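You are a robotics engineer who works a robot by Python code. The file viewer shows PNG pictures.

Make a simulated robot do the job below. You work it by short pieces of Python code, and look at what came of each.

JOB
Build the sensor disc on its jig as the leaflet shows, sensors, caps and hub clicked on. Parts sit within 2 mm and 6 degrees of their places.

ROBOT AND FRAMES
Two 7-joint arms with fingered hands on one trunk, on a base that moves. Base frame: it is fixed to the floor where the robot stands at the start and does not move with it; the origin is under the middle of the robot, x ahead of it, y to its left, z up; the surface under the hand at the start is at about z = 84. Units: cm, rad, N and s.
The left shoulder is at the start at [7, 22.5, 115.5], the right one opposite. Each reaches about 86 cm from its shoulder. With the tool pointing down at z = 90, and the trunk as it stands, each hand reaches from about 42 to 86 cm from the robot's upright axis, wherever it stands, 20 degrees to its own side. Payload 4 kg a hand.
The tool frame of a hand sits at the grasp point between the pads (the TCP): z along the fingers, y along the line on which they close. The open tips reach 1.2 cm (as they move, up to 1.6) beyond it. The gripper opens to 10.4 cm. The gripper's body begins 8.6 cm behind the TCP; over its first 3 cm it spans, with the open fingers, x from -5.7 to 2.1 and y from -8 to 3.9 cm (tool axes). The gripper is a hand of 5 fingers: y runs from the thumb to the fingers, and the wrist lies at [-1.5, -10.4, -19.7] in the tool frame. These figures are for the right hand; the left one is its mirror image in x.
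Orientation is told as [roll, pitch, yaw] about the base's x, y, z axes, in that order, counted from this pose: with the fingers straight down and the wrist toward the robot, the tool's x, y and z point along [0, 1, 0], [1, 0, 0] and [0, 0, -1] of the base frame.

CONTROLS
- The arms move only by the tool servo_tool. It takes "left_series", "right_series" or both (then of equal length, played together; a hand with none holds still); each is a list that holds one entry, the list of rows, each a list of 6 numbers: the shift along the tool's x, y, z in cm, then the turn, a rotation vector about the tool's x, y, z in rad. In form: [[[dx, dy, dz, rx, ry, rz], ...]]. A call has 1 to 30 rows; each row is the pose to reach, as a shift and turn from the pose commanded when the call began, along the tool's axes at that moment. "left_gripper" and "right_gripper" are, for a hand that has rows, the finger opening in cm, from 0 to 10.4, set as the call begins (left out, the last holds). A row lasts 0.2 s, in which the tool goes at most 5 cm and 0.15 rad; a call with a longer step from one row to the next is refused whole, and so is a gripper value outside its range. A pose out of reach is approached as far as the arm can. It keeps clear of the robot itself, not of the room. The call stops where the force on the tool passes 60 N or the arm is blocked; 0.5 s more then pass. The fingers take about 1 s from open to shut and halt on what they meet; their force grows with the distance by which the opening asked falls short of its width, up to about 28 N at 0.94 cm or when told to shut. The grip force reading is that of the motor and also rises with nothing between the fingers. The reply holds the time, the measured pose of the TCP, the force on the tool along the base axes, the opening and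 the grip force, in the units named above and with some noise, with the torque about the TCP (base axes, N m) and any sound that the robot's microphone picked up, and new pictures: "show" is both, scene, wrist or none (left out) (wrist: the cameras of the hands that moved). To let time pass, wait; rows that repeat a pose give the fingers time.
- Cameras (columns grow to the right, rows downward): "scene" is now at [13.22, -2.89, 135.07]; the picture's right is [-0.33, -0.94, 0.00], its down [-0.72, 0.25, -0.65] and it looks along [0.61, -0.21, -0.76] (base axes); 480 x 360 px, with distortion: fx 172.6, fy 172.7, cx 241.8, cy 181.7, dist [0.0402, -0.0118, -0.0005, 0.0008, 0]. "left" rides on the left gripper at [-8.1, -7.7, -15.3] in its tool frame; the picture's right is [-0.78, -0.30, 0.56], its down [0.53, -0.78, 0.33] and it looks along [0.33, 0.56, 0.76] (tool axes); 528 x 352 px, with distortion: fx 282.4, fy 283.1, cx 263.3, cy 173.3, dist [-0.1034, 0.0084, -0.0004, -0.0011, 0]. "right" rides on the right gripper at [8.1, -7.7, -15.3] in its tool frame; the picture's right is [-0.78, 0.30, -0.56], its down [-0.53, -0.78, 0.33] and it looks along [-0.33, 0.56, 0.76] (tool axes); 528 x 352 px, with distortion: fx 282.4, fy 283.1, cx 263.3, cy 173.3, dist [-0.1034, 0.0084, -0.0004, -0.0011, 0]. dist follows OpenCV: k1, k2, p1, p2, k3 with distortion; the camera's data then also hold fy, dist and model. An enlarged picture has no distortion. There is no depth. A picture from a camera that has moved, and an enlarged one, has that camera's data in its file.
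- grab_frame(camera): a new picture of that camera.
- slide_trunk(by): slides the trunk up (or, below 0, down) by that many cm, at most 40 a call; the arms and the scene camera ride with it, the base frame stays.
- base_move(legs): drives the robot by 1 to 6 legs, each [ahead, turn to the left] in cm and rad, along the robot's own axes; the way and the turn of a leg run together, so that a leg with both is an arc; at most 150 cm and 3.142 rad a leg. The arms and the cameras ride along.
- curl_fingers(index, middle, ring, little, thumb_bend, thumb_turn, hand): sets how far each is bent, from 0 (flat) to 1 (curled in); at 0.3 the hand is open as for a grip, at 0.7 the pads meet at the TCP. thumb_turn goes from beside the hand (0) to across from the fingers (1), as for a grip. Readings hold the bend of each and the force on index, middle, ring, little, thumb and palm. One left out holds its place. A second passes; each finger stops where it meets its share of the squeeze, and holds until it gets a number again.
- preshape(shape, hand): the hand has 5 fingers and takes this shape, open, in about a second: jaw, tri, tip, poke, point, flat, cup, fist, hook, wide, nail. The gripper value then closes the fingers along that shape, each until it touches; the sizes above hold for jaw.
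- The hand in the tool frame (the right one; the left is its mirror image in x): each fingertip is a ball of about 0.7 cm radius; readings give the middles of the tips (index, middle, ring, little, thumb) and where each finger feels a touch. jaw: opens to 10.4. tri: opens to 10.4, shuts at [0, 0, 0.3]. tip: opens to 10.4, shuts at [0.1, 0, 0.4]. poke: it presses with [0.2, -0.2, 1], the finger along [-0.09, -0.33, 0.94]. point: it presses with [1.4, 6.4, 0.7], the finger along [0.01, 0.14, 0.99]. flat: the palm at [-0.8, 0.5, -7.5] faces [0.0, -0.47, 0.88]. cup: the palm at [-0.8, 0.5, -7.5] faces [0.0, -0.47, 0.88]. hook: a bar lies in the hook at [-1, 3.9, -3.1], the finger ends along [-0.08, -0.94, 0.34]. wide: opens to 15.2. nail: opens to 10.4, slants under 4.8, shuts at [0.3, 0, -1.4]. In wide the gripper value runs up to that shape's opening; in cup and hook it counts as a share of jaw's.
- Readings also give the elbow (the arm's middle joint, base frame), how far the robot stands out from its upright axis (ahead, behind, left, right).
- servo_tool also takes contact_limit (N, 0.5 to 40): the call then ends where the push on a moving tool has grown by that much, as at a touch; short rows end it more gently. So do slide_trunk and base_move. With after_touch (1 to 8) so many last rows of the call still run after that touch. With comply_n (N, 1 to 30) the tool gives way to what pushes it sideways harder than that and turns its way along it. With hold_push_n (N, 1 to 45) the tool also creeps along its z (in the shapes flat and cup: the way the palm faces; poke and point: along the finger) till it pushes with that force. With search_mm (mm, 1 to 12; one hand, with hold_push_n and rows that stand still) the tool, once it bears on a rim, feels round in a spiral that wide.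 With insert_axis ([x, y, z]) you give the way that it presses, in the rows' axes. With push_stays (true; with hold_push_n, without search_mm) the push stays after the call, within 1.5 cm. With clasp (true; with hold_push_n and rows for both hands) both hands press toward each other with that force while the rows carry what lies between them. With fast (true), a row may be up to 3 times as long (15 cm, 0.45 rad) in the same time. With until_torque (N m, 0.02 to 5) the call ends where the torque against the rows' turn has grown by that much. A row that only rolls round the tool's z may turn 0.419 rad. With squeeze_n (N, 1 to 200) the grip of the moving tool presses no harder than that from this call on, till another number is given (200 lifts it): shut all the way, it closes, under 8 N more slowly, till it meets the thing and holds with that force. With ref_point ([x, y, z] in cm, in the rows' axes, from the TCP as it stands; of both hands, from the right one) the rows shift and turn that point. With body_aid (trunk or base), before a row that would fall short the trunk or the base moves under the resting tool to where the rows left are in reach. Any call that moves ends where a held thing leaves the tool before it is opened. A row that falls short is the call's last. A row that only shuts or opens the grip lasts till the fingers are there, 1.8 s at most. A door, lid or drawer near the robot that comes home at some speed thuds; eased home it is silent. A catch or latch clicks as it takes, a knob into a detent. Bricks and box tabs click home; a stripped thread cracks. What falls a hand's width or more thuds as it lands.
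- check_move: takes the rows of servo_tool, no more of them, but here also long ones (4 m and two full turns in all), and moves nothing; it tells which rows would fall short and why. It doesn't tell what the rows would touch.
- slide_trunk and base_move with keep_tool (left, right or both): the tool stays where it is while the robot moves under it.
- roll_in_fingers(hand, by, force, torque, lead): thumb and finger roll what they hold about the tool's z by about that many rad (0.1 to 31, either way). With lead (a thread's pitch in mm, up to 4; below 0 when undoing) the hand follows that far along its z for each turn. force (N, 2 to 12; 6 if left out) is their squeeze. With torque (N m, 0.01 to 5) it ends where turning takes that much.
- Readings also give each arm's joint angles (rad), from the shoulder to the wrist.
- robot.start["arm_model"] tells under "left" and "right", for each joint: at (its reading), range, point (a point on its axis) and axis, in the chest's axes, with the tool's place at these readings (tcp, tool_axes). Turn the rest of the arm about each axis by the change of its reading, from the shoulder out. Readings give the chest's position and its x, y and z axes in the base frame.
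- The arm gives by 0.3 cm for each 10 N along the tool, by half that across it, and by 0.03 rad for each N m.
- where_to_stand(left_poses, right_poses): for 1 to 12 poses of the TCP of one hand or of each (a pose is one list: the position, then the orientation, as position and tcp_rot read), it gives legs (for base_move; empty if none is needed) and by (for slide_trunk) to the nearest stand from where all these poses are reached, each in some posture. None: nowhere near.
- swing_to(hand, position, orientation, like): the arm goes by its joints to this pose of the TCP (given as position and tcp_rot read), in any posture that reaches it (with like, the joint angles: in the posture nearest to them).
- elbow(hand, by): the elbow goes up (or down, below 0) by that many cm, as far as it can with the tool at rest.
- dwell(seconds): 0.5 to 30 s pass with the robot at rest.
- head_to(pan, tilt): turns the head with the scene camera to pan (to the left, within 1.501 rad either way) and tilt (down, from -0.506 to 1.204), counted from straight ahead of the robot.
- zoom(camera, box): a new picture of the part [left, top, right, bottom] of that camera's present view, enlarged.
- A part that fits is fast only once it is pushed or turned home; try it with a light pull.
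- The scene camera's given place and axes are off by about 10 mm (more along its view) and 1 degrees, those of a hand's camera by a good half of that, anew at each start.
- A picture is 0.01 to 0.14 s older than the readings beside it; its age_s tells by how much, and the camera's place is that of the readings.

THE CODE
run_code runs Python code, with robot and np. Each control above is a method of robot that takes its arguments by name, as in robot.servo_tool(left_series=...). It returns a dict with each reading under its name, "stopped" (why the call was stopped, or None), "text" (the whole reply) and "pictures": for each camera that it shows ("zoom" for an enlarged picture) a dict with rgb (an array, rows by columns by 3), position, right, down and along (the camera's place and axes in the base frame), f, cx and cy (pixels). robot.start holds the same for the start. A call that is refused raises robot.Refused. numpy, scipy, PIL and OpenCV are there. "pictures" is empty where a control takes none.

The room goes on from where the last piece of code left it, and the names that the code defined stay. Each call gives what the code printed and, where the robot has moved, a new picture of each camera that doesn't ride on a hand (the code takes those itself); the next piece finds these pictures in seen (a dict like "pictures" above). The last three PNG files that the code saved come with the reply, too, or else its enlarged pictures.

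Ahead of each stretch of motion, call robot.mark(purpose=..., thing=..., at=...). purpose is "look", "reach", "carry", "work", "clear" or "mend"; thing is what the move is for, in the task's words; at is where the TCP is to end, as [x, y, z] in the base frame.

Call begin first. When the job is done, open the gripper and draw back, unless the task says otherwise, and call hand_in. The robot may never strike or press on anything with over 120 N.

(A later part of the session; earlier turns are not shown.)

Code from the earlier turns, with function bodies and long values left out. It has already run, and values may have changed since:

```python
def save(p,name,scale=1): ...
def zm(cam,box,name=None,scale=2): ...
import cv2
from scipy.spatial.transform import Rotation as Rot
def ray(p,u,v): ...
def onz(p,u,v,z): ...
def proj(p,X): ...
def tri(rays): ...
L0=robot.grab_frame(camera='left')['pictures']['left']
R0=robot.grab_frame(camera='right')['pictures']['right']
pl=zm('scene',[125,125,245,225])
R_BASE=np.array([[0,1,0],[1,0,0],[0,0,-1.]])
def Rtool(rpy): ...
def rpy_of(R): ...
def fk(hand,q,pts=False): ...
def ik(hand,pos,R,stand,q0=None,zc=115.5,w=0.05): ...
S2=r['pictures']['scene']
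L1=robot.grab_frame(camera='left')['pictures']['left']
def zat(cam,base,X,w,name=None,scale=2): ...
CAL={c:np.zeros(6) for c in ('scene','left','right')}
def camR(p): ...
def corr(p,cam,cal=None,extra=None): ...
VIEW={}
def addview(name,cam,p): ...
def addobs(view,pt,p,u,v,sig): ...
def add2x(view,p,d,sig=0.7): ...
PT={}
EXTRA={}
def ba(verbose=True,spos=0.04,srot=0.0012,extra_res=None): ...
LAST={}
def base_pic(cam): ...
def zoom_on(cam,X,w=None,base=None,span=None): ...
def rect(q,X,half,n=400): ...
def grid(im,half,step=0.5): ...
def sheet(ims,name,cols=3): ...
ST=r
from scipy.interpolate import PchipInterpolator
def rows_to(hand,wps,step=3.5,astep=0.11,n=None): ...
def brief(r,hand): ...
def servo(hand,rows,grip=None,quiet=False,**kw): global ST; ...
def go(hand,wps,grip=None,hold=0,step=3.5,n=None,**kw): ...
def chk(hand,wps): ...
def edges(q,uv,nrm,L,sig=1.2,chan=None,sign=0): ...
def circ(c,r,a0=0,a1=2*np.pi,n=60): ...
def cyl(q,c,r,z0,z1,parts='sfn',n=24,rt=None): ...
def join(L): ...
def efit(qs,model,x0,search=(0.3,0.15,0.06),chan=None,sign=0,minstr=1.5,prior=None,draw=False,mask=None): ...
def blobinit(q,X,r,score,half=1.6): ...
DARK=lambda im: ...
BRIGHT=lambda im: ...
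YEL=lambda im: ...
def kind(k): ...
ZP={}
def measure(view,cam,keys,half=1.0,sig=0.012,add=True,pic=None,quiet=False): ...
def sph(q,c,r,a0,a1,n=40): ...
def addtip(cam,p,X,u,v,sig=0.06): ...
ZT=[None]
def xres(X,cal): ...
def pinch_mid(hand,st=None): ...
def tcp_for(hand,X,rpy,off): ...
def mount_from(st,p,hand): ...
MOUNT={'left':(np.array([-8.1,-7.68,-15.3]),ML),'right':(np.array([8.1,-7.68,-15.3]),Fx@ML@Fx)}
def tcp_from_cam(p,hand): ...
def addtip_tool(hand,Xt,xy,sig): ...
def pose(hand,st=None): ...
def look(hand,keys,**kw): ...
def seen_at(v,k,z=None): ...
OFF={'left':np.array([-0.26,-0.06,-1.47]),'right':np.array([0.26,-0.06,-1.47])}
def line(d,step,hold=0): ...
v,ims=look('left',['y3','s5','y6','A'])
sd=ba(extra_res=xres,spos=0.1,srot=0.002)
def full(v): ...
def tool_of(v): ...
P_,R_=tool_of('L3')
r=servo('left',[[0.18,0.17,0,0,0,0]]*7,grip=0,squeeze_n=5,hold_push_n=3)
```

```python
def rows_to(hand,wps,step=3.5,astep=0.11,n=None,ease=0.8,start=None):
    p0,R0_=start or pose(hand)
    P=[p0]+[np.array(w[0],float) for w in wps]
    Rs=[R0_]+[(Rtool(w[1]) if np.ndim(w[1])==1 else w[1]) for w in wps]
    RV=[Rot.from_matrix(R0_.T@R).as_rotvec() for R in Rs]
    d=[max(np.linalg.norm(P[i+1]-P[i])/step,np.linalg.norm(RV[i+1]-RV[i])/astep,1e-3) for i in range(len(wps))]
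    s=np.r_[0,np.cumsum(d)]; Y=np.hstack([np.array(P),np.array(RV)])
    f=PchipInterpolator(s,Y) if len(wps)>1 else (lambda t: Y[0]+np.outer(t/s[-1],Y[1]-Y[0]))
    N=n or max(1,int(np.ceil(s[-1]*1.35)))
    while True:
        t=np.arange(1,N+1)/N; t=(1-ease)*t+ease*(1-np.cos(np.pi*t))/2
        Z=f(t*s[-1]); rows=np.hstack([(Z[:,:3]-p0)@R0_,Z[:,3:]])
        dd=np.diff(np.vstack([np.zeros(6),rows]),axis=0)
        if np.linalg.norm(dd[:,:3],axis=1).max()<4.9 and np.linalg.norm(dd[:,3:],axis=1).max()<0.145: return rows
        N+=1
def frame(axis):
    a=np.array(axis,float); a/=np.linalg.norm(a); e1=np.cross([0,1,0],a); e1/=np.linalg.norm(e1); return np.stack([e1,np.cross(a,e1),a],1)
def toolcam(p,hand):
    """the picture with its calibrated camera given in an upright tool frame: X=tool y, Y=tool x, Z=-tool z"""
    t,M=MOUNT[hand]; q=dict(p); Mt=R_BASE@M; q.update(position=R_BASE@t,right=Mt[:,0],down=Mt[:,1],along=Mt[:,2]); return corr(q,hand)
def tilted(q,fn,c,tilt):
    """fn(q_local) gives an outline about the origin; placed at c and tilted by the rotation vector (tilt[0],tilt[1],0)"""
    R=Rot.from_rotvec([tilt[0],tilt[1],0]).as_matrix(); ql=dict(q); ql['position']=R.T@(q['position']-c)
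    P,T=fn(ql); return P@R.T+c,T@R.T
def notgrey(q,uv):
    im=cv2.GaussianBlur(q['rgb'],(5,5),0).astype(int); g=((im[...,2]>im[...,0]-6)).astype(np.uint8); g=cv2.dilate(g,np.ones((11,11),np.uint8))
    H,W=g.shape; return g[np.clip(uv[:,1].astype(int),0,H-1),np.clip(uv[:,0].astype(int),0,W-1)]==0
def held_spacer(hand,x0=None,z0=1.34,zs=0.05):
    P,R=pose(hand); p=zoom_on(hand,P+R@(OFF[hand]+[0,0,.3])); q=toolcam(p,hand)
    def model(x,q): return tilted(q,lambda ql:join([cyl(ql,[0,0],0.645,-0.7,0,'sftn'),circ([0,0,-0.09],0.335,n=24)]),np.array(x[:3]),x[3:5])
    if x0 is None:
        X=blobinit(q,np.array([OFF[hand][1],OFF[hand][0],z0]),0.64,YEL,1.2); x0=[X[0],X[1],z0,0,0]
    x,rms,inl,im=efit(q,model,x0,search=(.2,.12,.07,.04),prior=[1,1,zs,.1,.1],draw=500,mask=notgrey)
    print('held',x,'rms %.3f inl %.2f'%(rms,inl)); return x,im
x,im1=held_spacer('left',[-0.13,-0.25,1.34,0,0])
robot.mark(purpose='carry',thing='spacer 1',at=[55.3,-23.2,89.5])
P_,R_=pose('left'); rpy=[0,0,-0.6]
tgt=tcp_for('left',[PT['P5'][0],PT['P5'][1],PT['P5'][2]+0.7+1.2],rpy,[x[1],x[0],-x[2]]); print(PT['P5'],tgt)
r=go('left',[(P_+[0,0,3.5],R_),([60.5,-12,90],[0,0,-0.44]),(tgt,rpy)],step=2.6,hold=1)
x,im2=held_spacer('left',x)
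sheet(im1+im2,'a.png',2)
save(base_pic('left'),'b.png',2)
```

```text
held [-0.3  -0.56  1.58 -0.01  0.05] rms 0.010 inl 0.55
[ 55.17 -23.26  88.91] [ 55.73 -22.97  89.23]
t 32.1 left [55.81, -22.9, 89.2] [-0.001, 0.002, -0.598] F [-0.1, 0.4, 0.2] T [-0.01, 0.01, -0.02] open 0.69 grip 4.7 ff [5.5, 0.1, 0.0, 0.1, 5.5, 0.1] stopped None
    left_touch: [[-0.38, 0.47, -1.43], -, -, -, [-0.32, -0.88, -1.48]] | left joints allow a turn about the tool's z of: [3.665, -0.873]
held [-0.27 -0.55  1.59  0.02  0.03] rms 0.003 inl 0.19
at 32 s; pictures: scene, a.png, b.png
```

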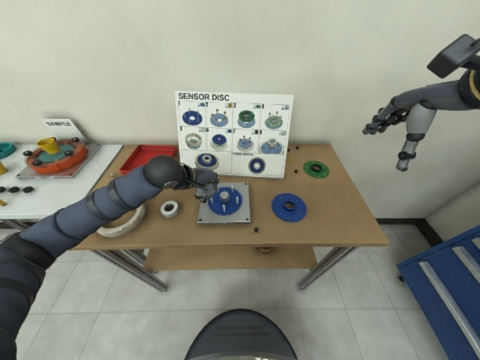

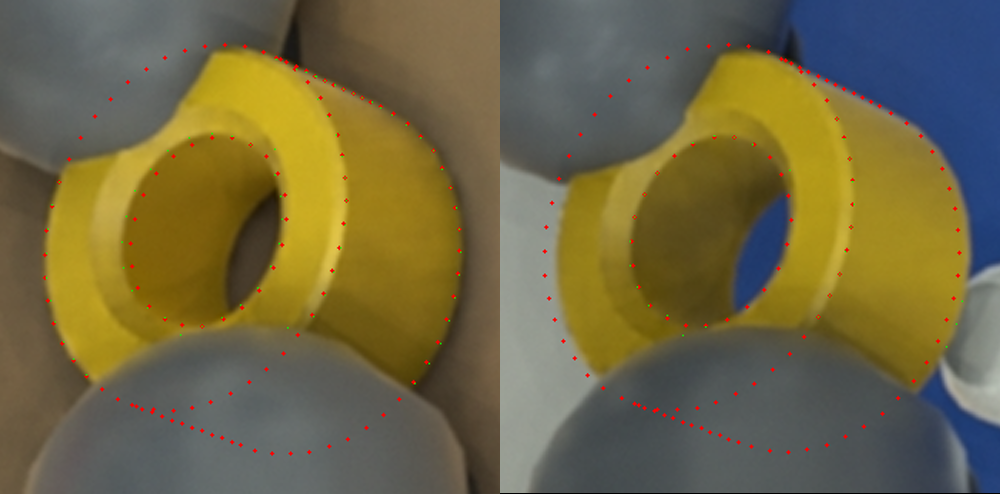

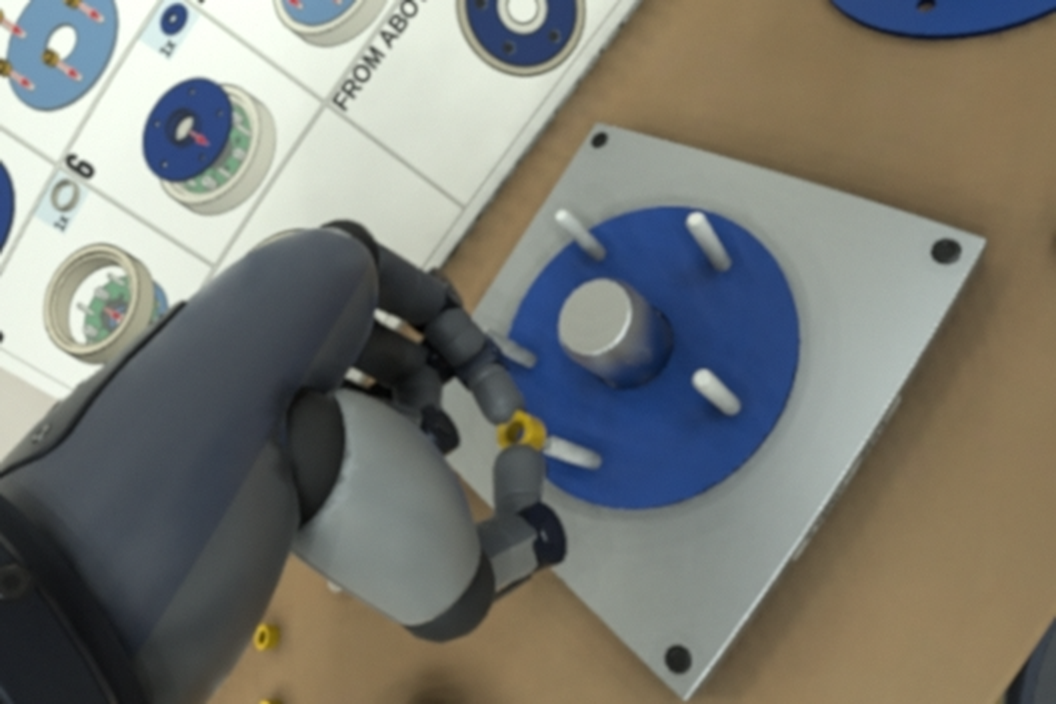

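```python
def notgrey(q,uv):
    im=cv2.GaussianBlur(q['rgb'],(5,5),0).astype(int); mx=im.max(2); mn=im.min(2)
    g=((mx-mn<22)&(im[...,2]>=im[...,0]-3)&(mx<135)).astype(np.uint8); g=cv2.morphologyEx(g,cv2.MORPH_OPEN,np.ones((7,7),np.uint8)); g=cv2.dilate(g,np.ones((11,11),np.uint8))
    H,W=g.shape; return g[np.clip(uv[:,1].astype(int),0,H-1),np.clip(uv[:,0].astype(int),0,W-1)]==0
def held_spacer(hand,x0=None,z0=1.42):
    P,R=pose(hand); p=zoom_on(hand,P+R@(OFF[hand]+[0,0,.3])); q=toolcam(p,hand)
    def model(x,q): return tilted(q,lambda ql:join([cyl(ql,[0,0],x[2],-0.7*x[2]/.65,0,'sftn'),circ([0,0,-0.09],0.335*x[2]/.65,n=24)]),np.array([x[0],x[1],z0]),x[3:5])
    if x0 is None:
        X=blobinit(q,np.array([OFF[hand][1],OFF[hand][0],z0]),0.64,YEL,1.2); x0=[X[0],X[1],.65,0,0]
    x,rms,inl,im=efit(q,model,x0,search=(.2,.12,.07,.04),prior=[1,1,.02,.1,.1],draw=400,mask=notgrey)
    print('held',x.round(3).tolist(),'rms %.3f inl %.2f'%(rms,inl))
    c=np.array([x[0],x[1],z0])+Rot.from_rotvec([x[3],x[4],0]).apply([0,0,-.7])
    return R_BASE@c,x[3:5],im      # bottom centre in tool axes
hb,tl,im1=held_spacer('left'); print(hb)
v,ims=look('left',['B','C','D','post'])
sd=ba(extra_res=xres,spos=0.1,srot=0.002)
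def pins(x): return np.array([[x[0]+x[3]*np.cos(x[2]-k*2*np.pi/5),x[1]+x[3]*np.sin(x[2]-k*2*np.pi/5)] for k in range(5)])
c0=PT['post']; a0=np.arctan2(*(PT['P1']-c0)[1::-1])
pj=zoom_on('left',[c0[0],c0[1],86.5],span=11); ZP[(v,'jig')]=pj
qj=corr(pj,'left',extra=EXTRA[v])
def jm(x,q,ks=(1,2,3,4)): return join([cyl(q,pins(x)[k],x[6],x[4],x[5],'sn',n=20) for k in ks])
xj,rms,inl,imj=efit(qj,jm,[c0[0],c0[1],a0,4.5,85.6,88.3,.3],search=(.25,.15,.08,.05),prior=[9,9,9,9,1,.001,.05],draw=800); print(xj.round(3).tolist(),rms,inl)
xd,rms,inl,imd=efit(qj,lambda x,q:circ([x[0],x[1],xj[4]],x[2],n=120),[c0[0],c0[1],5.95],search=(.25,.15,.08,.05)); print(xd,rms,inl,PT['post'])
sheet(im1+ims,'a.png',5); sheet(imj,'b.png',1)
```

```text
held [-0.511, -0.793, 0.614, 0.284, -0.167] rms 0.009 inl 0.40
[-0.6  -0.4  -0.76]
L13 B [ 62.71 -35.99   0.46] d [-0.03  0.12] rms 0.013 inl 1.00
L13 C [ 47.64 -34.27   0.45] d [0.04 0.11] rms 0.008 inl 1.00
L13 D [ 49.34 -19.23   0.45] d [0.01 0.02] rms 0.007 inl 1.00
L13 post [ 55.99 -27.59   1.34] d [-0.02  0.08] rms 0.014 inl 0.93
scene [ 0.25 -0.61  0.47] [0.66 0.7  0.53] sd [0.2  0.15 0.24] [0.12 0.17 0.18]
left [-0.18  0.18  0.51] [-0.56  0.46  0.35] sd [0.07 0.08 0.12] [0.15 0.13 0.19]
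right [ 0.32 -0.17  1.25] [-0.27 -0.27  0.23] sd [0.25 0.24 0.21] [0.25 0.22 0.22]
old [-0.06 -0.09  0.  ] rms 0.2976124246212956
worst [('R1', 'pcb', [-0.1, -1.1]), ('R0', 'post', [1.0, 0.0]), ('R1', 'lfR', [-0.2, 1.0]), ('S0', 'lfR', [-0.9, -0.6]), ('S0', 'lfL', [0.8, 0.2])]
[56.103, -27.686, 0.515, 4.54, 85.622, 88.3, 0.303] 0.007083647135476001 0.9375
[ 56.03 -27.63   6.05] 0.011746468919261888 0.625 [ 56.01 -27.66  88.73]
at 32 s; pictures: a.png, b.png
```

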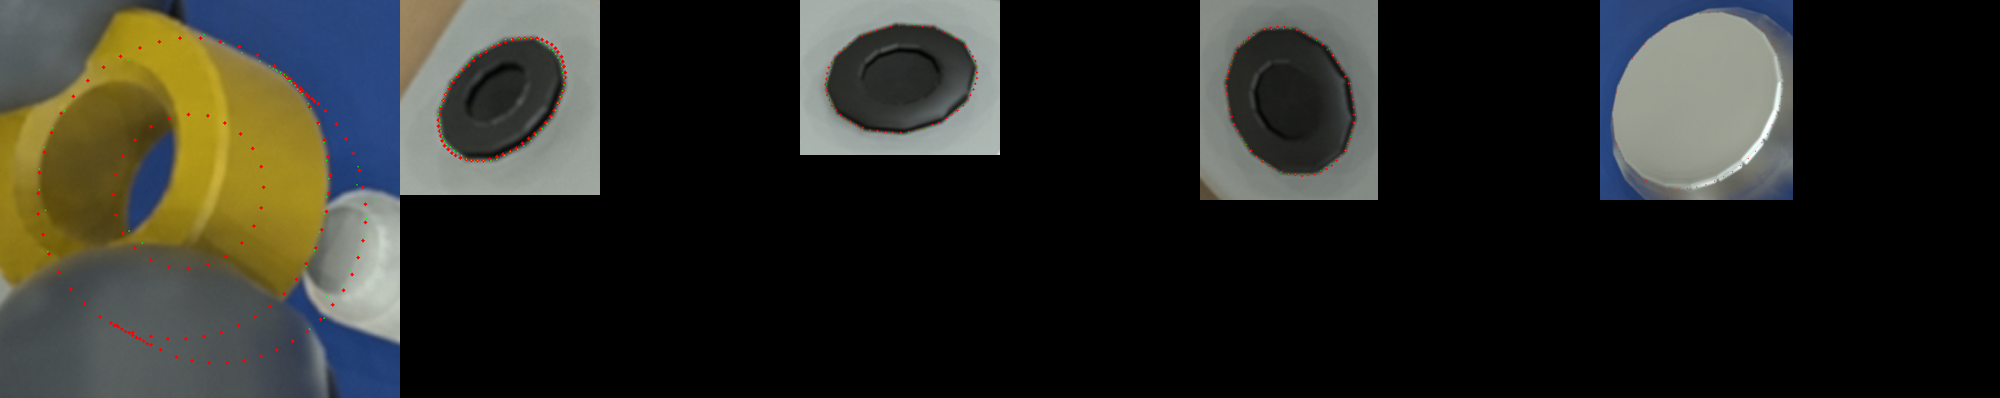

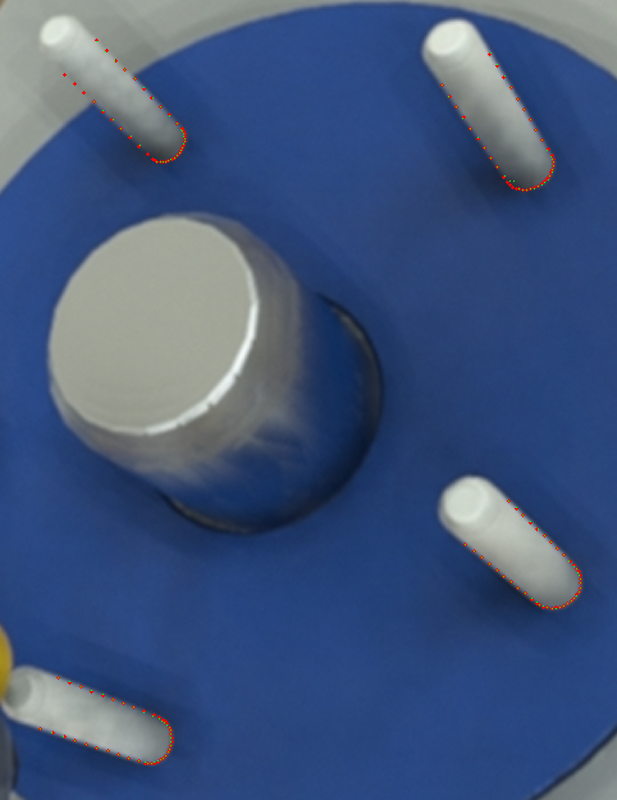

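```python
def held_spacer(hand,x0=None,z0=1.42):
    P,R=pose(hand); p=zoom_on(hand,P+R@(OFF[hand]+[0,0,.3])); q=toolcam(p,hand)
    def model(x,q): return tilted(q,lambda ql:join([cyl(ql,[0,0],x[2],-0.7*x[2]/.65,0,'sftn'),circ([0,0,-0.09],0.335*x[2]/.65,n=24)]),np.array([x[0],x[1],z0]),x[3:5])
    if x0 is None:
        im=p['rgb'].astype(int); m=(im[...,0]-im[...,2]>70)&(im[...,1]>1.8*im[...,2]); m=cv2.morphologyEx(m.astype(np.uint8),cv2.MORPH_OPEN,np.ones((5,5),np.uint8))
        n,lab,st,ce=cv2.connectedComponentsWithStats(m); k=1+st[1:,4].argmax(); X=onz(q,*ce[k],z0-0.35); x0=[X[0],X[1],.655,0,0]
    x=efit(q,model,x0,search=(.2,.12),prior=[1,1,.001,.001,.001],mask=notgrey)[0]
    x,rms,inl,im=efit(q,model,x,search=(.08,.06,.04),prior=[1,1,.02,.1,.1],draw=400,mask=notgrey)
    print('held',x.round(3).tolist(),'rms %.3f inl %.2f'%(rms,inl))
    c=np.array([x[0],x[1],z0])+Rot.from_rotvec([x[3],x[4],0]).apply([0,0,-.7])
    return R_BASE@c,x[3:5],im      # bottom centre in tool axes
hb,tl,im1=held_spacer('left'); print(hb)
def ptop(x,q,c): return join([cyl(q,x[:2],.3,x[2]-1.5,x[2]-.25,'s',n=16),circ([x[0],x[1],x[2]],x[3],n=24)])
ims=[]
for k in (1,2,3,4):
    c=pins(xj)[k]; p=zoom_on('left',[c[0],c[1],88]); q=corr(p,'left',extra=EXTRA[v]); ZP[(v,'pin',k)]=p
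    X=blobinit(q,np.array([c[0],c[1],88.95]),0.2,BRIGHT,0.5) if k!=4 else np.array([c[0],c[1],88.95])
    x,rms,inl,im=efit(q,lambda x,q:circ([x[0],x[1],88.95],x[2],n=30),[X[0],X[1],.19],search=(.05,.04,.03),prior=[1,1,.02],draw=300,minstr=.7)
    o,d=ray(q,*proj(q,[x[0],x[1],88.95])[0]); s=((c-o[:2])@d[:2])/(d[:2]@d[:2])
    print(k,c,x,rms,inl,'top on axis',o+s*d); ims+=im
sheet(im1+ims,'a.png',3)
```

```text
held [-0.194, -0.475, 0.654, -0.019, 0.081] rms 0.009 inl 0.53
[-0.49 -0.25 -0.72]
1 [ 59.45 -30.75] [ 59.35 -30.73   0.21] 0.008598080567969187 0.9666666666666667 top on axis [ 59.45 -30.77  88.84]
2 [ 54.22 -31.82] [ 54.16 -31.79   0.21] 0.007553974885148445 0.9333333333333333 top on axis [ 54.21 -31.83  88.85]
3 [ 51.59 -27.17] [ 51.53 -27.19   0.24] 0.010861855254572653 0.8333333333333334 top on axis [ 51.58 -27.21  88.83]
4 [ 55.19 -23.24] [ 55.24 -23.23   0.2 ] 0.0158227342859188 0.6333333333333333 top on axis [ 55.2  -23.24  89.01]
at 32 s; pictures: a.png
```

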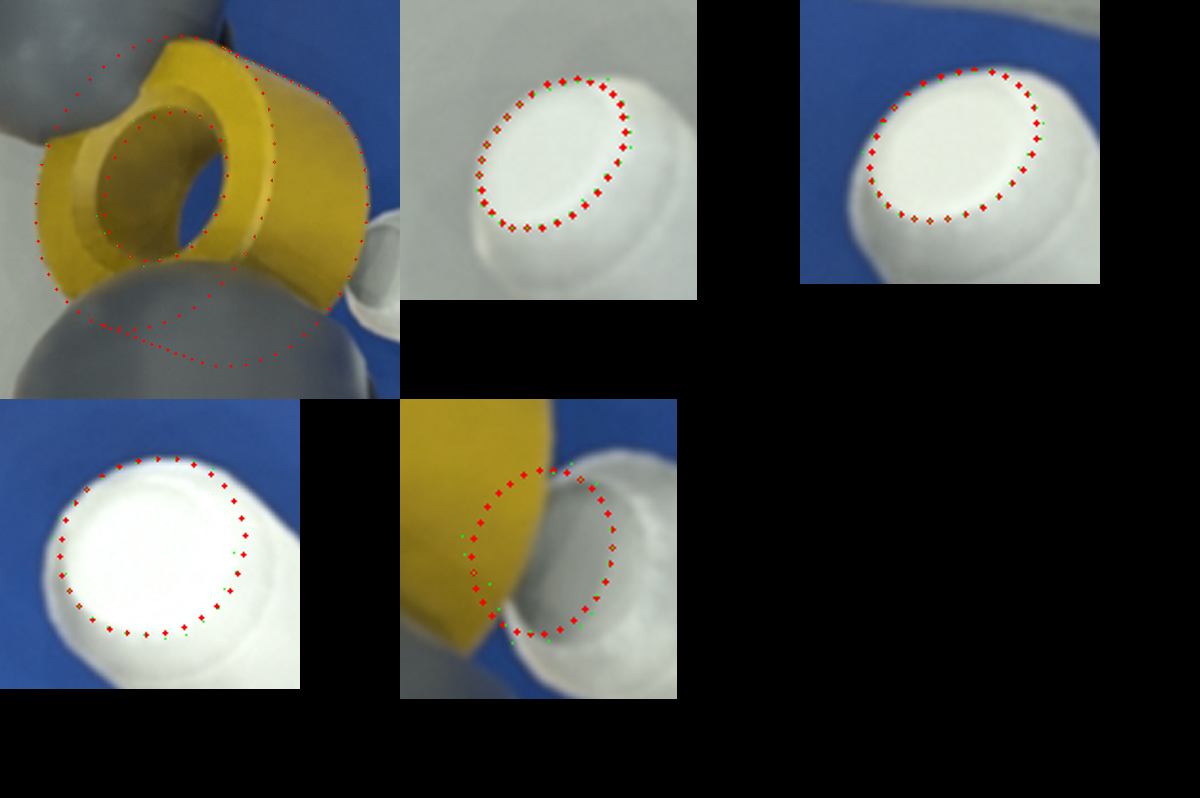

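```python
JIG=xj.copy(); ZPIN=88.84
def delta_to(v,Xw,ht):
    P,R=tool_of(v); return R.T@(np.array(Xw)-P)-ht
d=delta_to(v,[*pins(JIG)[4],ZPIN],hb); print(d)
def insert_rows(d,depth,step=0.3):
    rows=[[d[0]*.7,d[1]*.7,max(0,d[2]-0.6)*.6,0,0,0],[d[0],d[1],max(0,d[2]-0.6),0,0,0]]
    z=rows[-1][2]
    n=int(np.ceil((d[2]+depth-z)/step))
    rows+=[[d[0],d[1],z+(d[2]+depth-z)*(i+1)/n,0,0,0] for i in range(n)]
    return rows
r=servo('left',insert_rows(d,2.0),contact_limit=3)
P_,R_=pose('left'); print(P_)
save(zoom_on('left',P_+[0,0,0.5],span=6),'a.png',2)
```

```text
[-0.01  0.02  1.17]
t 34.8 left [55.58, -23.14, 86.03] [-0.003, 0.002, -0.598] F [0.5, 0.3, 0.2] T [0.03, 0.0, 0.01] open 0.79 grip 3.9 ff [4.1, 0.0, 0.1, 0.1, 4.1, 0.1] stopped None
    left_touch: [[-0.35, 0.53, -1.44], -, -, -, [-0.2, -0.81, -1.51]] | left joints allow a turn about the tool's z of: [3.665, -2.094]
[ 55.61 -23.01  86.01]
at 35 s; pictures: scene, a.png
```

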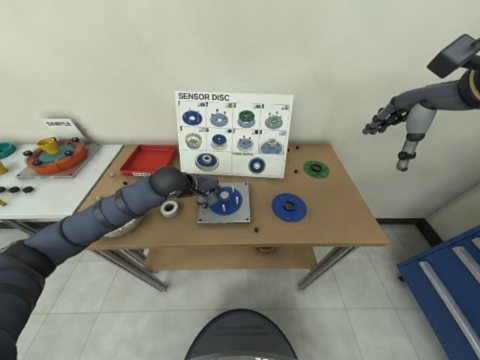

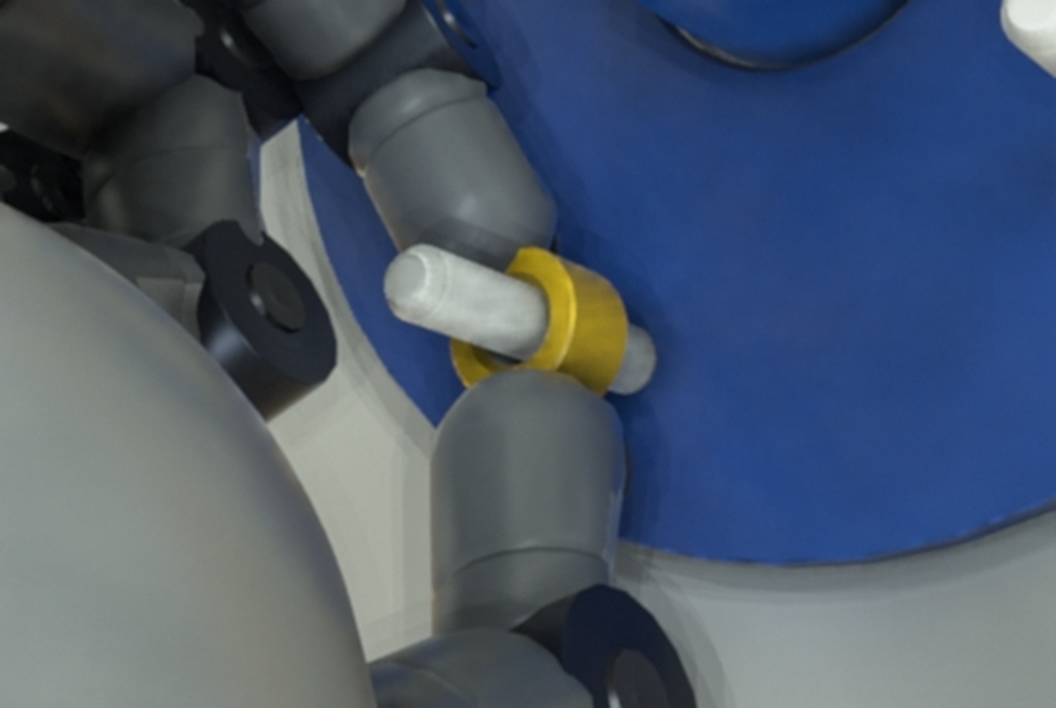

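```python
lt=tri([ray(corr(L1,'left'),264/2,157/2),ray(corr(S2,'scene'),*(np.array([326,9])/960*260+[proj(corr(LAST['scene'],'scene'),[63,-25,86])[0][0]-130,proj(corr(LAST['scene'],'scene'),[63,-25,86])[0][1]-97.5]))])
print(lt,PT['lfL'],PT['lfR'])
robot.mark(purpose='clear',thing='spacer 1',at=[55.6,-23,90.5])
rpy=[0,0,0.25]
tgt=tcp_for('left',[PT['y6'][0],PT['y6'][1],84+0.75+2.5],rpy,OFF['left'])
P_,R_=pose('left')
wp=[(P_+[0,0,4.3],R_),([63,-18,91],[0,0,-0.15]),(tgt+[0,0,1.5],rpy),(tgt,rpy)]
print(chk('left',wp))
```

```text
(array([ 86.15, -14.08, 111.2 ]), [0.05925761402425346, 0.05925761402424459]) [ 73.17 -10.48  84.39] [ 64.9  -51.73  84.45]
every row is in reach
left fingertips at the last pose, as now bent (base frame): [[70.3, -15.7, 87.2], [68.6, -14.7, 91.3], [68.0, -13.2, 92.0], [67.7, -12.2, 92.6], [68.0, -16.0, 87.3]]
at 35 s; pictures: scene
```

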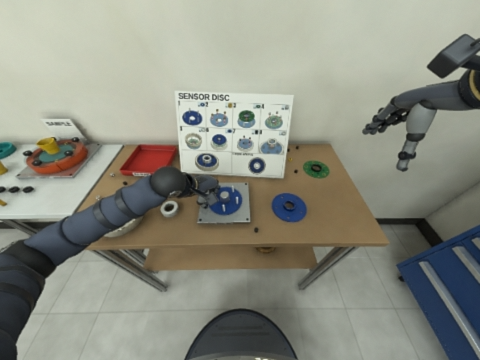

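```python
Pt,Rt=tool_of('L4'); qs=corr(ZP[('tips','scene')],'scene',extra=EXTRA['S4']); ql=corr(ZP[('tips','left')],'left',extra=EXTRA['L4'])
def ontoolx(q,U,V,xt):
    o,d=ray(q,U/2,V/2); o=Rt.T@(o-Pt); d=Rt.T@d; return o+d*(xt-o[0])/d[0]
print('DIP',Rt.T@(tri([ray(qs,566/2,263/2),ray(ql,476/2,14/2)])[0]-Pt))
print('midDIP',Rt.T@(tri([ray(qs,458/2,300/2),ray(ql,393/2,275/2)])[0]-Pt))
print('thumbIP',Rt.T@(tri([ray(qs,414/2,458/2),ray(ql,695/2,690/2)])[0]-Pt))
for xt in (-1.0,-1.3): print('PIP',ontoolx(qs,573,177,xt))
for yaw in (0.5,0.7,0.9):
    print(yaw,ik('left',[69.2,-15.8,83.3],Rtool([0,0,yaw]),(5.05,-27.05,-0.109),q0=ST['left_joint angles']))
```

```text
DIP [-0.77  3.55 -1.63]
midDIP [ 0.11  0.22 -3.22]
thumbIP [-0.62 -4.07 -1.63]
PIP [-1.    4.98 -3.86]
PIP [-1.3   4.65 -4.2 ]
0.5 (array([ 1.12,  0.53, -1.3 ,  1.54,  0.54, -1.58,  1.56]), np.float64(0.001077612827317998), array([1.84, 0.94, 1.26, 0.97, 2.32, 0.43, 1.45]))
0.7 (array([ 1.17,  0.48, -1.35,  1.47,  0.58, -1.68,  1.73]), np.float64(0.0014846152683330037), array([1.8 , 0.88, 1.22, 1.04, 2.29, 0.33, 1.27]))
0.9 (array([ 1.24,  0.42, -1.45,  1.39,  0.68, -1.75,  1.93]), np.float64(0.0002062858202192697), array([1.72, 0.82, 1.12, 1.13, 2.18, 0.26, 1.07]))
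at 35 s; pictures: none, as the robot has not moved
```

```python
qS=corr(pl,'scene'); qR=corr(R0,'right'); qL=corr(L0,'left')
print('tray FR top',tri([ray(qL,794/2,183/2),ray(qR,204/2,69/2),ray(qS,277,120)]))
print('tray FL top',tri([ray(qL,594/2,279/2),ray(qS,122,134)]))
print('tray BR top',tri([ray(qL,719/2,50/2),ray(qS,275,37)]))
base_pic('scene')
qh=corr(ZP[('S4','s5')],'scene')
ph=zoom_on('scene',[56,-9.3,85]); save(ph,'a.png',2)
print(tri([ray(qL,1017/2,330/2),ray(qR,125/2,241/2),ray(qS,351,216)]))
print(tri([ray(qL,795/2,470/2),ray(qS,190,256)]))
```

```text
tray FR top (array([71.22, -4.2 , 87.22]), [0.2675141649644895, 0.21284665140151418, 0.27606397190798687])
tray FL top (array([75.19, 12.4 , 86.73]), [0.13572649914473417, 0.1357264991447392])
tray BR top (array([87.35, -7.14, 87.23]), [0.031748413139219875, 0.031748413139217516])
(array([55.13, -8.81, 85.91]), [0.07604599933571975, 0.08630587437982787, 0.09861109820722744])
(array([53.97,  6.51, 87.96]), [0.18478234297508567, 0.18478234297507926])
at 35 s; pictures: a.png
```

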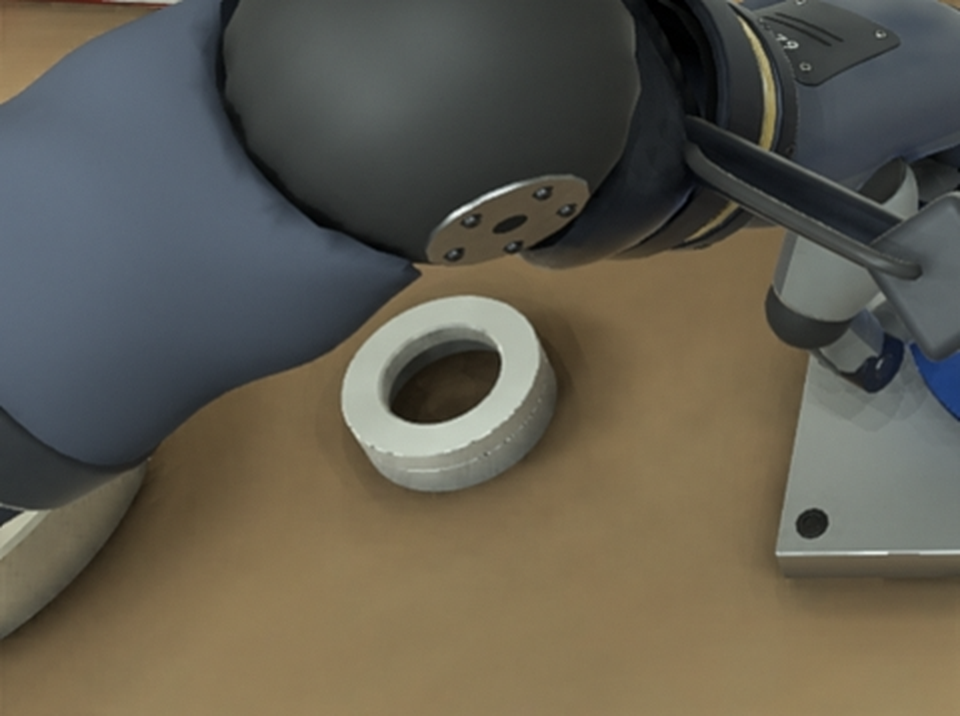

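```python
def hand_pts(hand,shape='nail',op=2.4):
    e=(op-2.4)/2
    if shape=='nail':
        ch=[[((-.25,1.85+e,-1.45),.7),((-.25,3.55+e,-1.63),.85),((-.4,4.8+e*.6,-4.0),.95),((-.6,2.8,-8.3),1.1)],
            [((-.25,-1.95-e,-1.5),.7),((0,-4.07-e,-1.63),.9),((0,-4.9-e*.6,-4.8),1.1),((.3,-4,-10),2.0)]]
    else: ch=TIPCH(op)
    ch+=[[((.89,-.42,-4.6),.7),((.9,.3,-3.2),.85),((1.1,3.2,-3.7),.95),((1.1,2.8,-8.3),1.1)],
        [((2.5,-.7,-5.5),.7),((2.6,0,-4.1),.85),((2.9,2.8,-4.4),.95),((2.9,2.5,-8.5),1.1)],
        [((3.64,-.75,-6.2),.7),((3.9,0,-5.2),.85),((4.5,2.4,-5.6),.95),((4.5,1.8,-9),1.2)],
        [((1.5,-1,-11.5),3.6),((1.5,-10.4,-19.7),5.0)],[((-8.1,-7.7,-15.3),2.8),((-8.7,-8.7,-16.6),3.0),((0,-8,-17),1.5)]]
    P=[];Rr=[]
    for c in ch:
        for (a,ra),(b,rb) in zip(c[:-1],c[1:]):
            for t in np.linspace(0,1,7): P.append(np.array(a)*(1-t)+np.array(b)*t); Rr.append(ra*(1-t)+rb*t)
    P=np.array(P)
    if hand=='right': P[:,0]*=-1
    return P,np.array(Rr)
def sd_cyl(P,c,r,z1):
    a=np.hypot(P[:,0]-c[0],P[:,1]-c[1])-r; b=P[:,2]-z1
    return np.where((a>0)&(b>0),np.hypot(a,b),np.maximum(a,b))
def sd_box(P,c,yaw,hx,hy,z1):
    d=P[:,:2]-c; u=d@[np.cos(yaw),np.sin(yaw)]; w=d@[-np.sin(yaw),np.cos(yaw)]
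    Q=np.stack([abs(u)-hx,abs(w)-hy,P[:,2]-z1],1); return np.linalg.norm(np.maximum(Q,0),axis=1)+np.minimum(Q.max(1),0)
def sd_leaf(P):
    n=np.array([.9805,-.1966]); t=np.array([.1966,.9805]); d=P[:,:2]-PT['lfL'][:2]
    Q=np.stack([-(d@n-0.5*(P[:,2]-84.4))*0.894,d@t,-(P[:,:2]-PT['lfR'][:2])@t,P[:,2]-111.3],1)
    return np.linalg.norm(np.maximum(Q,0),axis=1)+np.minimum(Q.max(1),0)
OB={'leaflet':sd_leaf,'tray':lambda P:sd_box(P,[81.0,2.7],-.2,8.4,8.7,87.2),'plate':lambda P:sd_box(P,JIG[:2],-.11,8.6,8.6,85.3),
 'post':lambda P:sd_cyl(P,JIG[:2],1.6,88.75),'hub':lambda P:sd_cyl(P,[55.13,-8.81],2.9,86),'ring':lambda P:sd_cyl(P,[54.3,6.5],7.2,87.6),
 'wall':lambda P:(np.array([84.5,-77.5])-P[:,:2])@[.9945,-.105],'pcb':lambda P:sd_cyl(P,[68.3,-66.6],5.3,84.8),'pcbc':lambda P:sd_cyl(P,[68.3,-66.6],2.1,85.3)}
for k in range(5): OB['P%d'%(k+1)]=(lambda P,k=k:sd_cyl(P,pins(JIG)[k],.3,ZPIN))
for k in ('y1','y2','y5','y6','s1','s2','s3','s4','s5','c2','c3','c4','c5'): OB[k]=(lambda P,k=k:sd_cyl(P,PT[k],.65,PT[k][2]))
def clearance(hand,X,yaw,skip=(),shape='nail',op=2.4,off=None):
    R=Rtool([0,0,yaw]) if np.ndim(yaw)==0 else Rtool(yaw); P,rr=hand_pts(hand,shape,op); W=np.array(X)+(P-(OFF[hand] if off is None else off))@R.T
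    d={k:float((f(W)-rr).min()) for k,f in OB.items() if k not in skip}; k=min(d,key=d.get); return d[k],k
def scan(hand,X,skip,yaws,**kw): print('  '.join('%.1f:%.1f %s'%((y,)+clearance(hand,X,y,skip,**kw)) for y in yaws))
for k in ('y2','y1','y6'):
    print(k); scan('left',[*PT[k][:2],84.75],[k],np.arange(-1.4,1.21,.2))
for k in (0,1,2,3):
    print('P',k+1); scan('left',[*pins(JIG)[k],ZPIN-2+.75],['P%d'%(k+1)],np.arange(-1.4,1.01,.2))
print('y5'); scan('right',[*PT['y5'][:2],84.75],['y5'],np.arange(-1.0,1.01,.2))
for k in (1,2,3):
    print('P',k+1); scan('right',[*pins(JIG)[k],ZPIN-2+.75],['P%d'%(k+1)],np.arange(-.8,1.41,.2))
```

```text
y2
-1.4:0.9 tray  -1.2:0.4 y1  -1.0:-0.3 y1  -0.8:-0.7 y1  -0.6:-0.7 y1  -0.4:-0.3 y1  -0.2:0.1 tray  -0.0:0.2 tray  0.2:0.4 tray  0.4:0.9 tray  0.6:1.5 tray  0.8:0.9 s4  1.0:0.5 s4  1.2:0.6 s4
y1
-1.4:-0.0 tray  -1.2:-0.5 tray  -1.0:-0.6 tray  -0.8:-0.7 y2  -0.6:-0.7 y2  -0.4:-0.5 y2  -0.2:-0.5 tray  -0.0:-1.1 tray  0.2:-0.9 tray  0.4:-1.5 tray  0.6:-1.5 tray  0.8:-1.0 tray  1.0:-0.3 tray  1.2:0.6 tray
y6
-1.4:-1.1 leaflet  -1.2:-1.1 leaflet  -1.0:-1.0 leaflet  -0.8:-0.7 leaflet  -0.6:-1.0 leaflet  -0.4:-1.3 leaflet  -0.2:-1.4 leaflet  -0.0:-1.4 leaflet  0.2:-1.1 leaflet  0.4:-0.8 leaflet  0.6:-0.3 leaflet  0.8:0.2 leaflet  1.0:0.5 plate  1.2:0.4 leaflet
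P 1
-1.4:0.4 P2  -1.2:1.2 P2  -1.0:1.6 plate  -0.8:1.0 P5  -0.6:0.2 P5  -0.4:-0.2 P5  -0.2:0.0 P5  -0.0:-0.0 post  0.2:-0.9 post  0.4:-1.6 post  0.6:-1.9 post  0.8:-1.4 post  1.0:-0.7 post
P 2
-1.4:0.2 P1  -1.2:-0.3 post  -1.0:-1.1 post  -0.8:-1.8 post  -0.6:-1.9 post  -0.4:-1.3 post  -0.2:-0.4 post  -0.0:0.3 P3  0.2:-0.2 P3  0.4:-0.0 P3  0.6:0.7 post  0.8:0.6 post  1.0:0.6 post
P 3
-1.4:-0.2 post  -1.2:0.2 P4  -1.0:-0.2 P4  -0.8:0.1 P4  -0.6:0.6 post  -0.4:0.6 post  -0.2:0.6 post  -0.0:0.3 P2  0.2:-0.1 P2  0.4:0.1 post  0.6:-0.1 post  0.8:-0.9 post  1.0:-1.5 post
P 4
-1.4:0.7 post  -1.2:0.1 P3  -1.0:-0.1 P3  -0.8:0.1 post  -0.6:-0.3 post  -0.4:-1.1 post  -0.2:-1.5 post  -0.0:-1.5 post  0.2:-1.1 post  0.4:-0.3 post  0.6:0.4 P5  0.8:-0.1 P5  1.0:0.1 P5
y5
-1.0:-7.1 leaflet  -0.8:-5.2 leaflet  -0.6:-3.3 leaflet  -0.4:-1.5 leaflet  -0.2:-0.0 leaflet  -0.0:1.2 leaflet  0.2:1.0 leaflet  0.4:0.1 leaflet  0.6:-0.6 leaflet  0.8:-1.2 leaflet  1.0:-1.6 leaflet
P 2
-0.8:-1.9 post  -0.6:-1.5 post  -0.4:-0.8 post  -0.2:0.1 post  -0.0:-0.0 P3  0.2:-0.2 P3  0.4:0.3 P3  0.6:1.1 P3  0.8:1.6 plate  1.0:1.1 P1  1.2:0.3 P1  1.4:-0.1 P1
P 3
-0.8:0.6 P4  -0.6:1.4 P4  -0.4:1.6 plate  -0.2:0.9 P2  -0.0:0.2 P2  0.2:-0.1 P2  0.4:0.3 P2  0.6:-0.2 post  0.8:-1.0 post  1.0:-1.5 post  1.2:-1.5 post  1.4:-1.2 post
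P 4
-0.8:0.4 post  -0.6:-0.4 post  -0.4:-1.1 post  -0.2:-1.5 post  -0.0:-1.5 post  0.2:-1.0 post  0.4:-0.2 post  0.6:0.1 post  0.8:-0.1 P5  1.0:0.2 P5  1.2:0.6 post  1.4:0.6 post
at 35 s; pictures: none, as the robot has not moved
```

```python
P_,R_=pose('left'); print(clearance('left',P_+R_@OFF['left'],-0.6,['P5'],op=1.9))
robot.mark(purpose='clear',thing='spacer 1',at=[55.6,-23,90.5])
r=servo('left',[[0]*6]*2,grip=1.9,quiet=True)
robot.mark(purpose='reach',thing='spacer 2',at=[65.2,-3.0,85.1])
rpy=[0,0,-0.4]
r=go('left',[(P_+[0,0,4.5],R_),([59,-14,92.3],[0,0,-.52]),([65.2,-3.0,92],rpy)],step=3.2)
ST=robot.preshape(shape='tip',hand='left'); brief(ST,'left'); print(ST['left_fingertips'])
r=go('left',[([65.2,-3.0,87.8],rpy)],grip=2.6,step=1.2,hold=1); print(r['left_fingertips'])
v,ims=look('left',['y2','y1','s5','y6'])
save(zoom_on('left',PT['y2']+[0,0,2],span=9),'a.png',2)
base_pic('scene'); ZP[('tip','scene')]=zoom_on('scene',PT['y2']+[0,0,3]); save(ZP[('tip','scene')],'b.png',2); save(zoom_on('scene',[*JIG[:2],86]),'c.png',2)
```

```text
(0.05452174339778426, 'P1')
t 39.2 left [65.23, -2.87, 92.03] [-0.005, 0.004, -0.399] F [0.2, -0.1, 0.8] T [0.0, 0.02, -0.01] open 1.88 grip 0.0 ff [0.0, 0.0, 0.0, 0.0, 0.0, 0.0] stopped None
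    left joints allow a turn about the tool's z of: [2.967, -2.793]
t 40.1 left [65.21, -2.9, 92.02] [-0.003, 0.002, -0.399] F [-0.2, 0.1, 0.3] T [-0.01, 0.0, 0.03] open 9.13 grip 0.1 ff [0.0, 0.1, 0.0, 0.1, 0.1, 0.1] stopped None
[[-0.04, 5.6, 0.41], [0.85, -0.36, -4.71], [2.5, -0.73, -5.64], [3.61, -0.76, -6.17], [-0.17, -5.83, 0.23]]
t 42.0 left [65.27, -3.04, 87.93] [-0.005, 0.004, -0.399] F [0.4, -0.4, 0.3] T [-0.02, 0.01, -0.01] open 2.84 grip 0.0 ff [0.1, 0.0, 0.1, 0.1, 0.0, 0.1] stopped None
    left joints allow a turn about the tool's z of: [2.967, -2.793]
[[-0.12, 1.77, 0.3], [0.85, -0.36, -4.71], [2.5, -0.73, -5.64], [3.61, -0.76, -6.17], [0.09, -2.11, 0.14]]
L14 y2 [65.35 -2.99  0.64] d [ 0.07 -0.04] rms 0.005 inl 0.98
L14 y1 [68.27 -5.45  0.65] d [ 0.07 -0.02] rms 0.004 inl 0.98
L14 s5 [ 64.91 -11.59   0.14] d [0.1  0.01] rms 0.001 inl 1.00
L14 y6 [ 69.25 -15.77   0.65] d [0.08 0.02] rms 0.005 inl 1.00
at 42 s; pictures: scene, a.png, b.png, c.png
```

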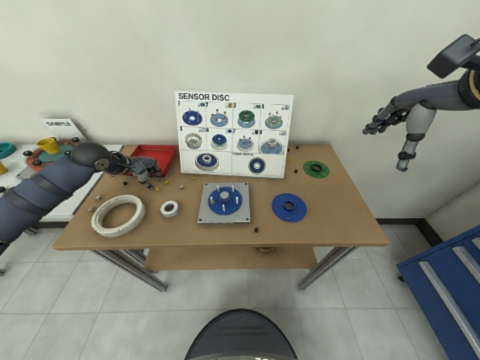

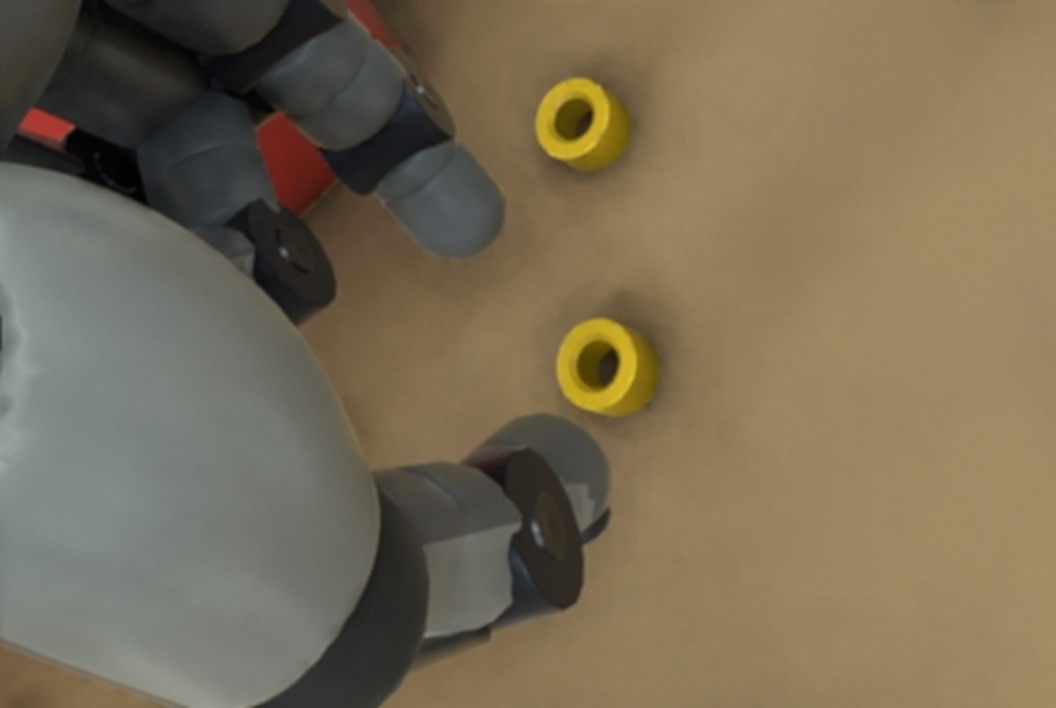

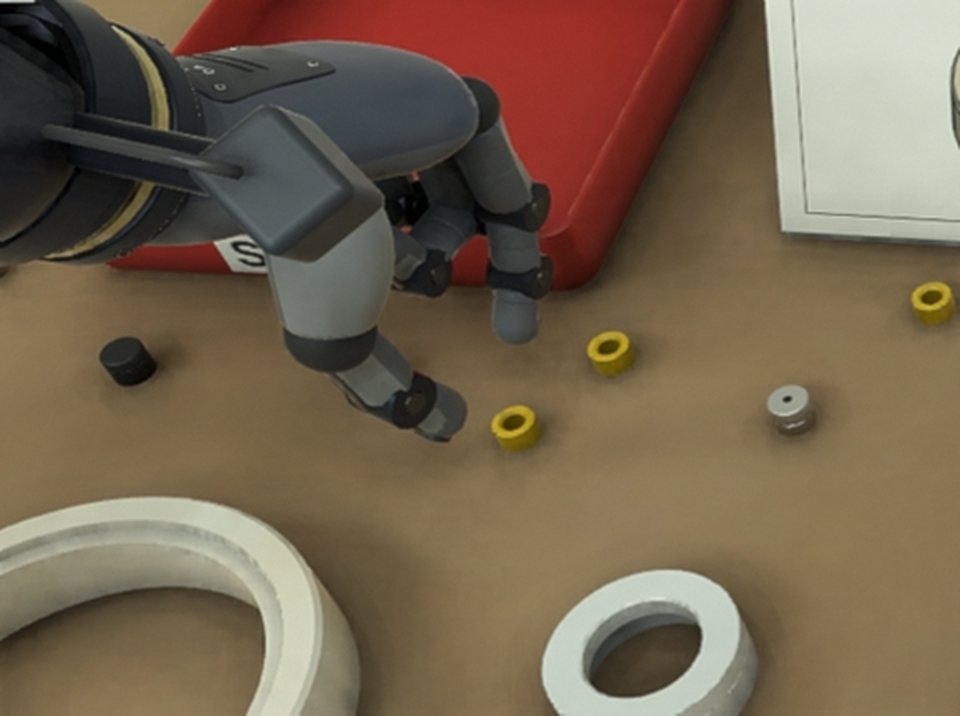

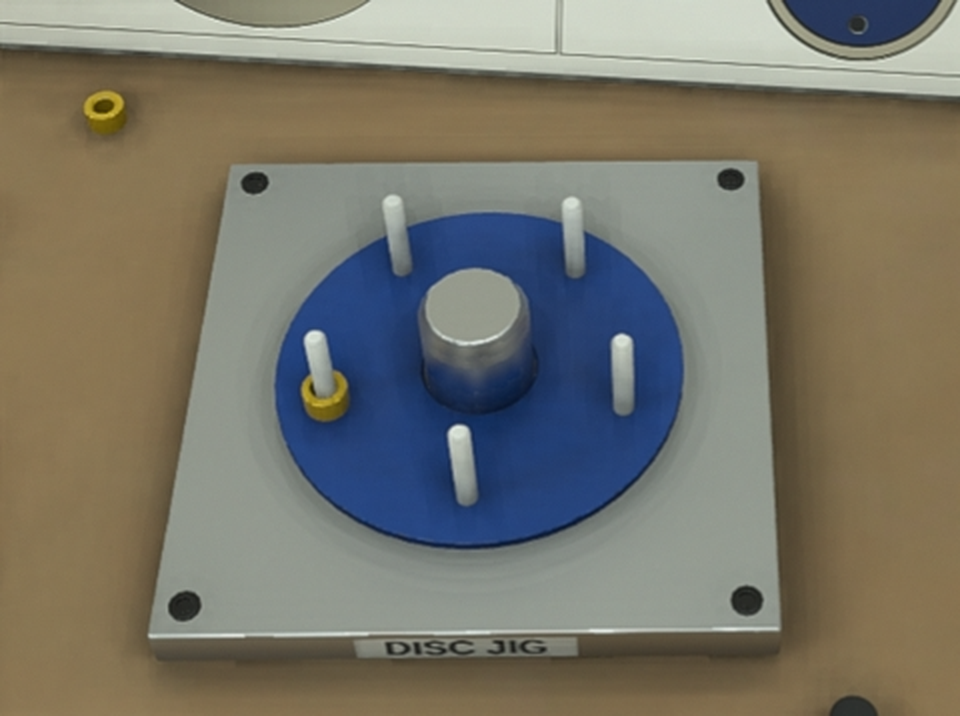

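```python
Pt,Rt=pose('left'); qs=corr(ZP[('tip','scene')],'scene'); ql=corr(zoom_on('left',PT['y2']+[0,0,2],span=9),'left')
print('DIP',Rt.T@(tri([ray(qs,543/2,276/2),ray(ql,424/2,92/2)])[0]-Pt),'thumbIP',Rt.T@(tri([ray(qs,413/2,408/2),ray(ql,547/2,527/2)])[0]-Pt),'PIP',ontoolx(qs,539,205,-1.1))
OFFN={k:v_.copy() for k,v_ in OFF.items()}
OFF={'left':np.array([-0.06,-0.1,0.3]),'right':np.array([0.06,-0.1,0.3])}
def quickba(**kw): return ba(extra_res=xres,spos=0.1,srot=0.002,verbose=False)
sd=quickba()
d=delta_to(v,[*PT['y2'][:2],84.7],OFF['left']); print(d)
def down_rows(d,fast=0.7,slow=0.2,over=0.5,near=0.5):
    z1=d[2]-near; n=max(2,int(np.ceil(z1/fast)))
    rows=[[d[0]*min(1,(i+1)/2),d[1]*min(1,(i+1)/2),z1*(i+1)/n,0,0,0] for i in range(n)]
    m=int(np.ceil((near+over)/slow)); return rows+[[d[0],d[1],z1+slow*(i+1),0,0,0] for i in range(m)]
r=servo('left',down_rows(d),contact_limit=2)
v,ims=look('left',['y2']); P_,R_=pose('left'); print(P_,'spacer in tool',R_.T@(seen_at(v,'y2')-P_),r['left_fingertips'])
save(zoom_on('left',PT['y2']),'a.png',2)
```

```text
DIP [-0.83  2.65 -0.84] thumbIP [-0.52 -3.22 -1.1 ] PIP [-1.1   3.46 -3.22]
[0.13 0.05 2.99]
t 44.0 left [65.45, -3.12, 85.34] [-0.002, -0.005, -0.398] F [0.2, -0.2, 0.3] T [-0.01, -0.01, 0.0] open 2.57 grip 0.1 ff [0.2, 0.0, 0.0, 0.0, 0.0, 0.0] stopped stopped in row 7 (left hand): the force on the tool changed by as much as was asked; the commanded pose now lies on the row's line, as far along as the tool got
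    left joints allow a turn about the tool's z of: [2.967, -2.793] | stopped in row 7 (left hand): the force on the tool changed by as much as was asked; the commanded pose now lies on the row's line, as far along as the tool got
L15 y2 [65.26 -3.03  0.65] d [-0.02 -0.07] rms 0.005 inl 0.95
[65.46 -3.02 85.29] spacer in tool [-0.09 -0.18  0.58] [[0.02, 2.01, 0.36], [0.87, -0.34, -4.68], [2.54, -0.71, -5.56], [3.55, -0.85, -6.07], [0.02, -2.01, 0.32]]
at 44 s; pictures: scene, a.png
```

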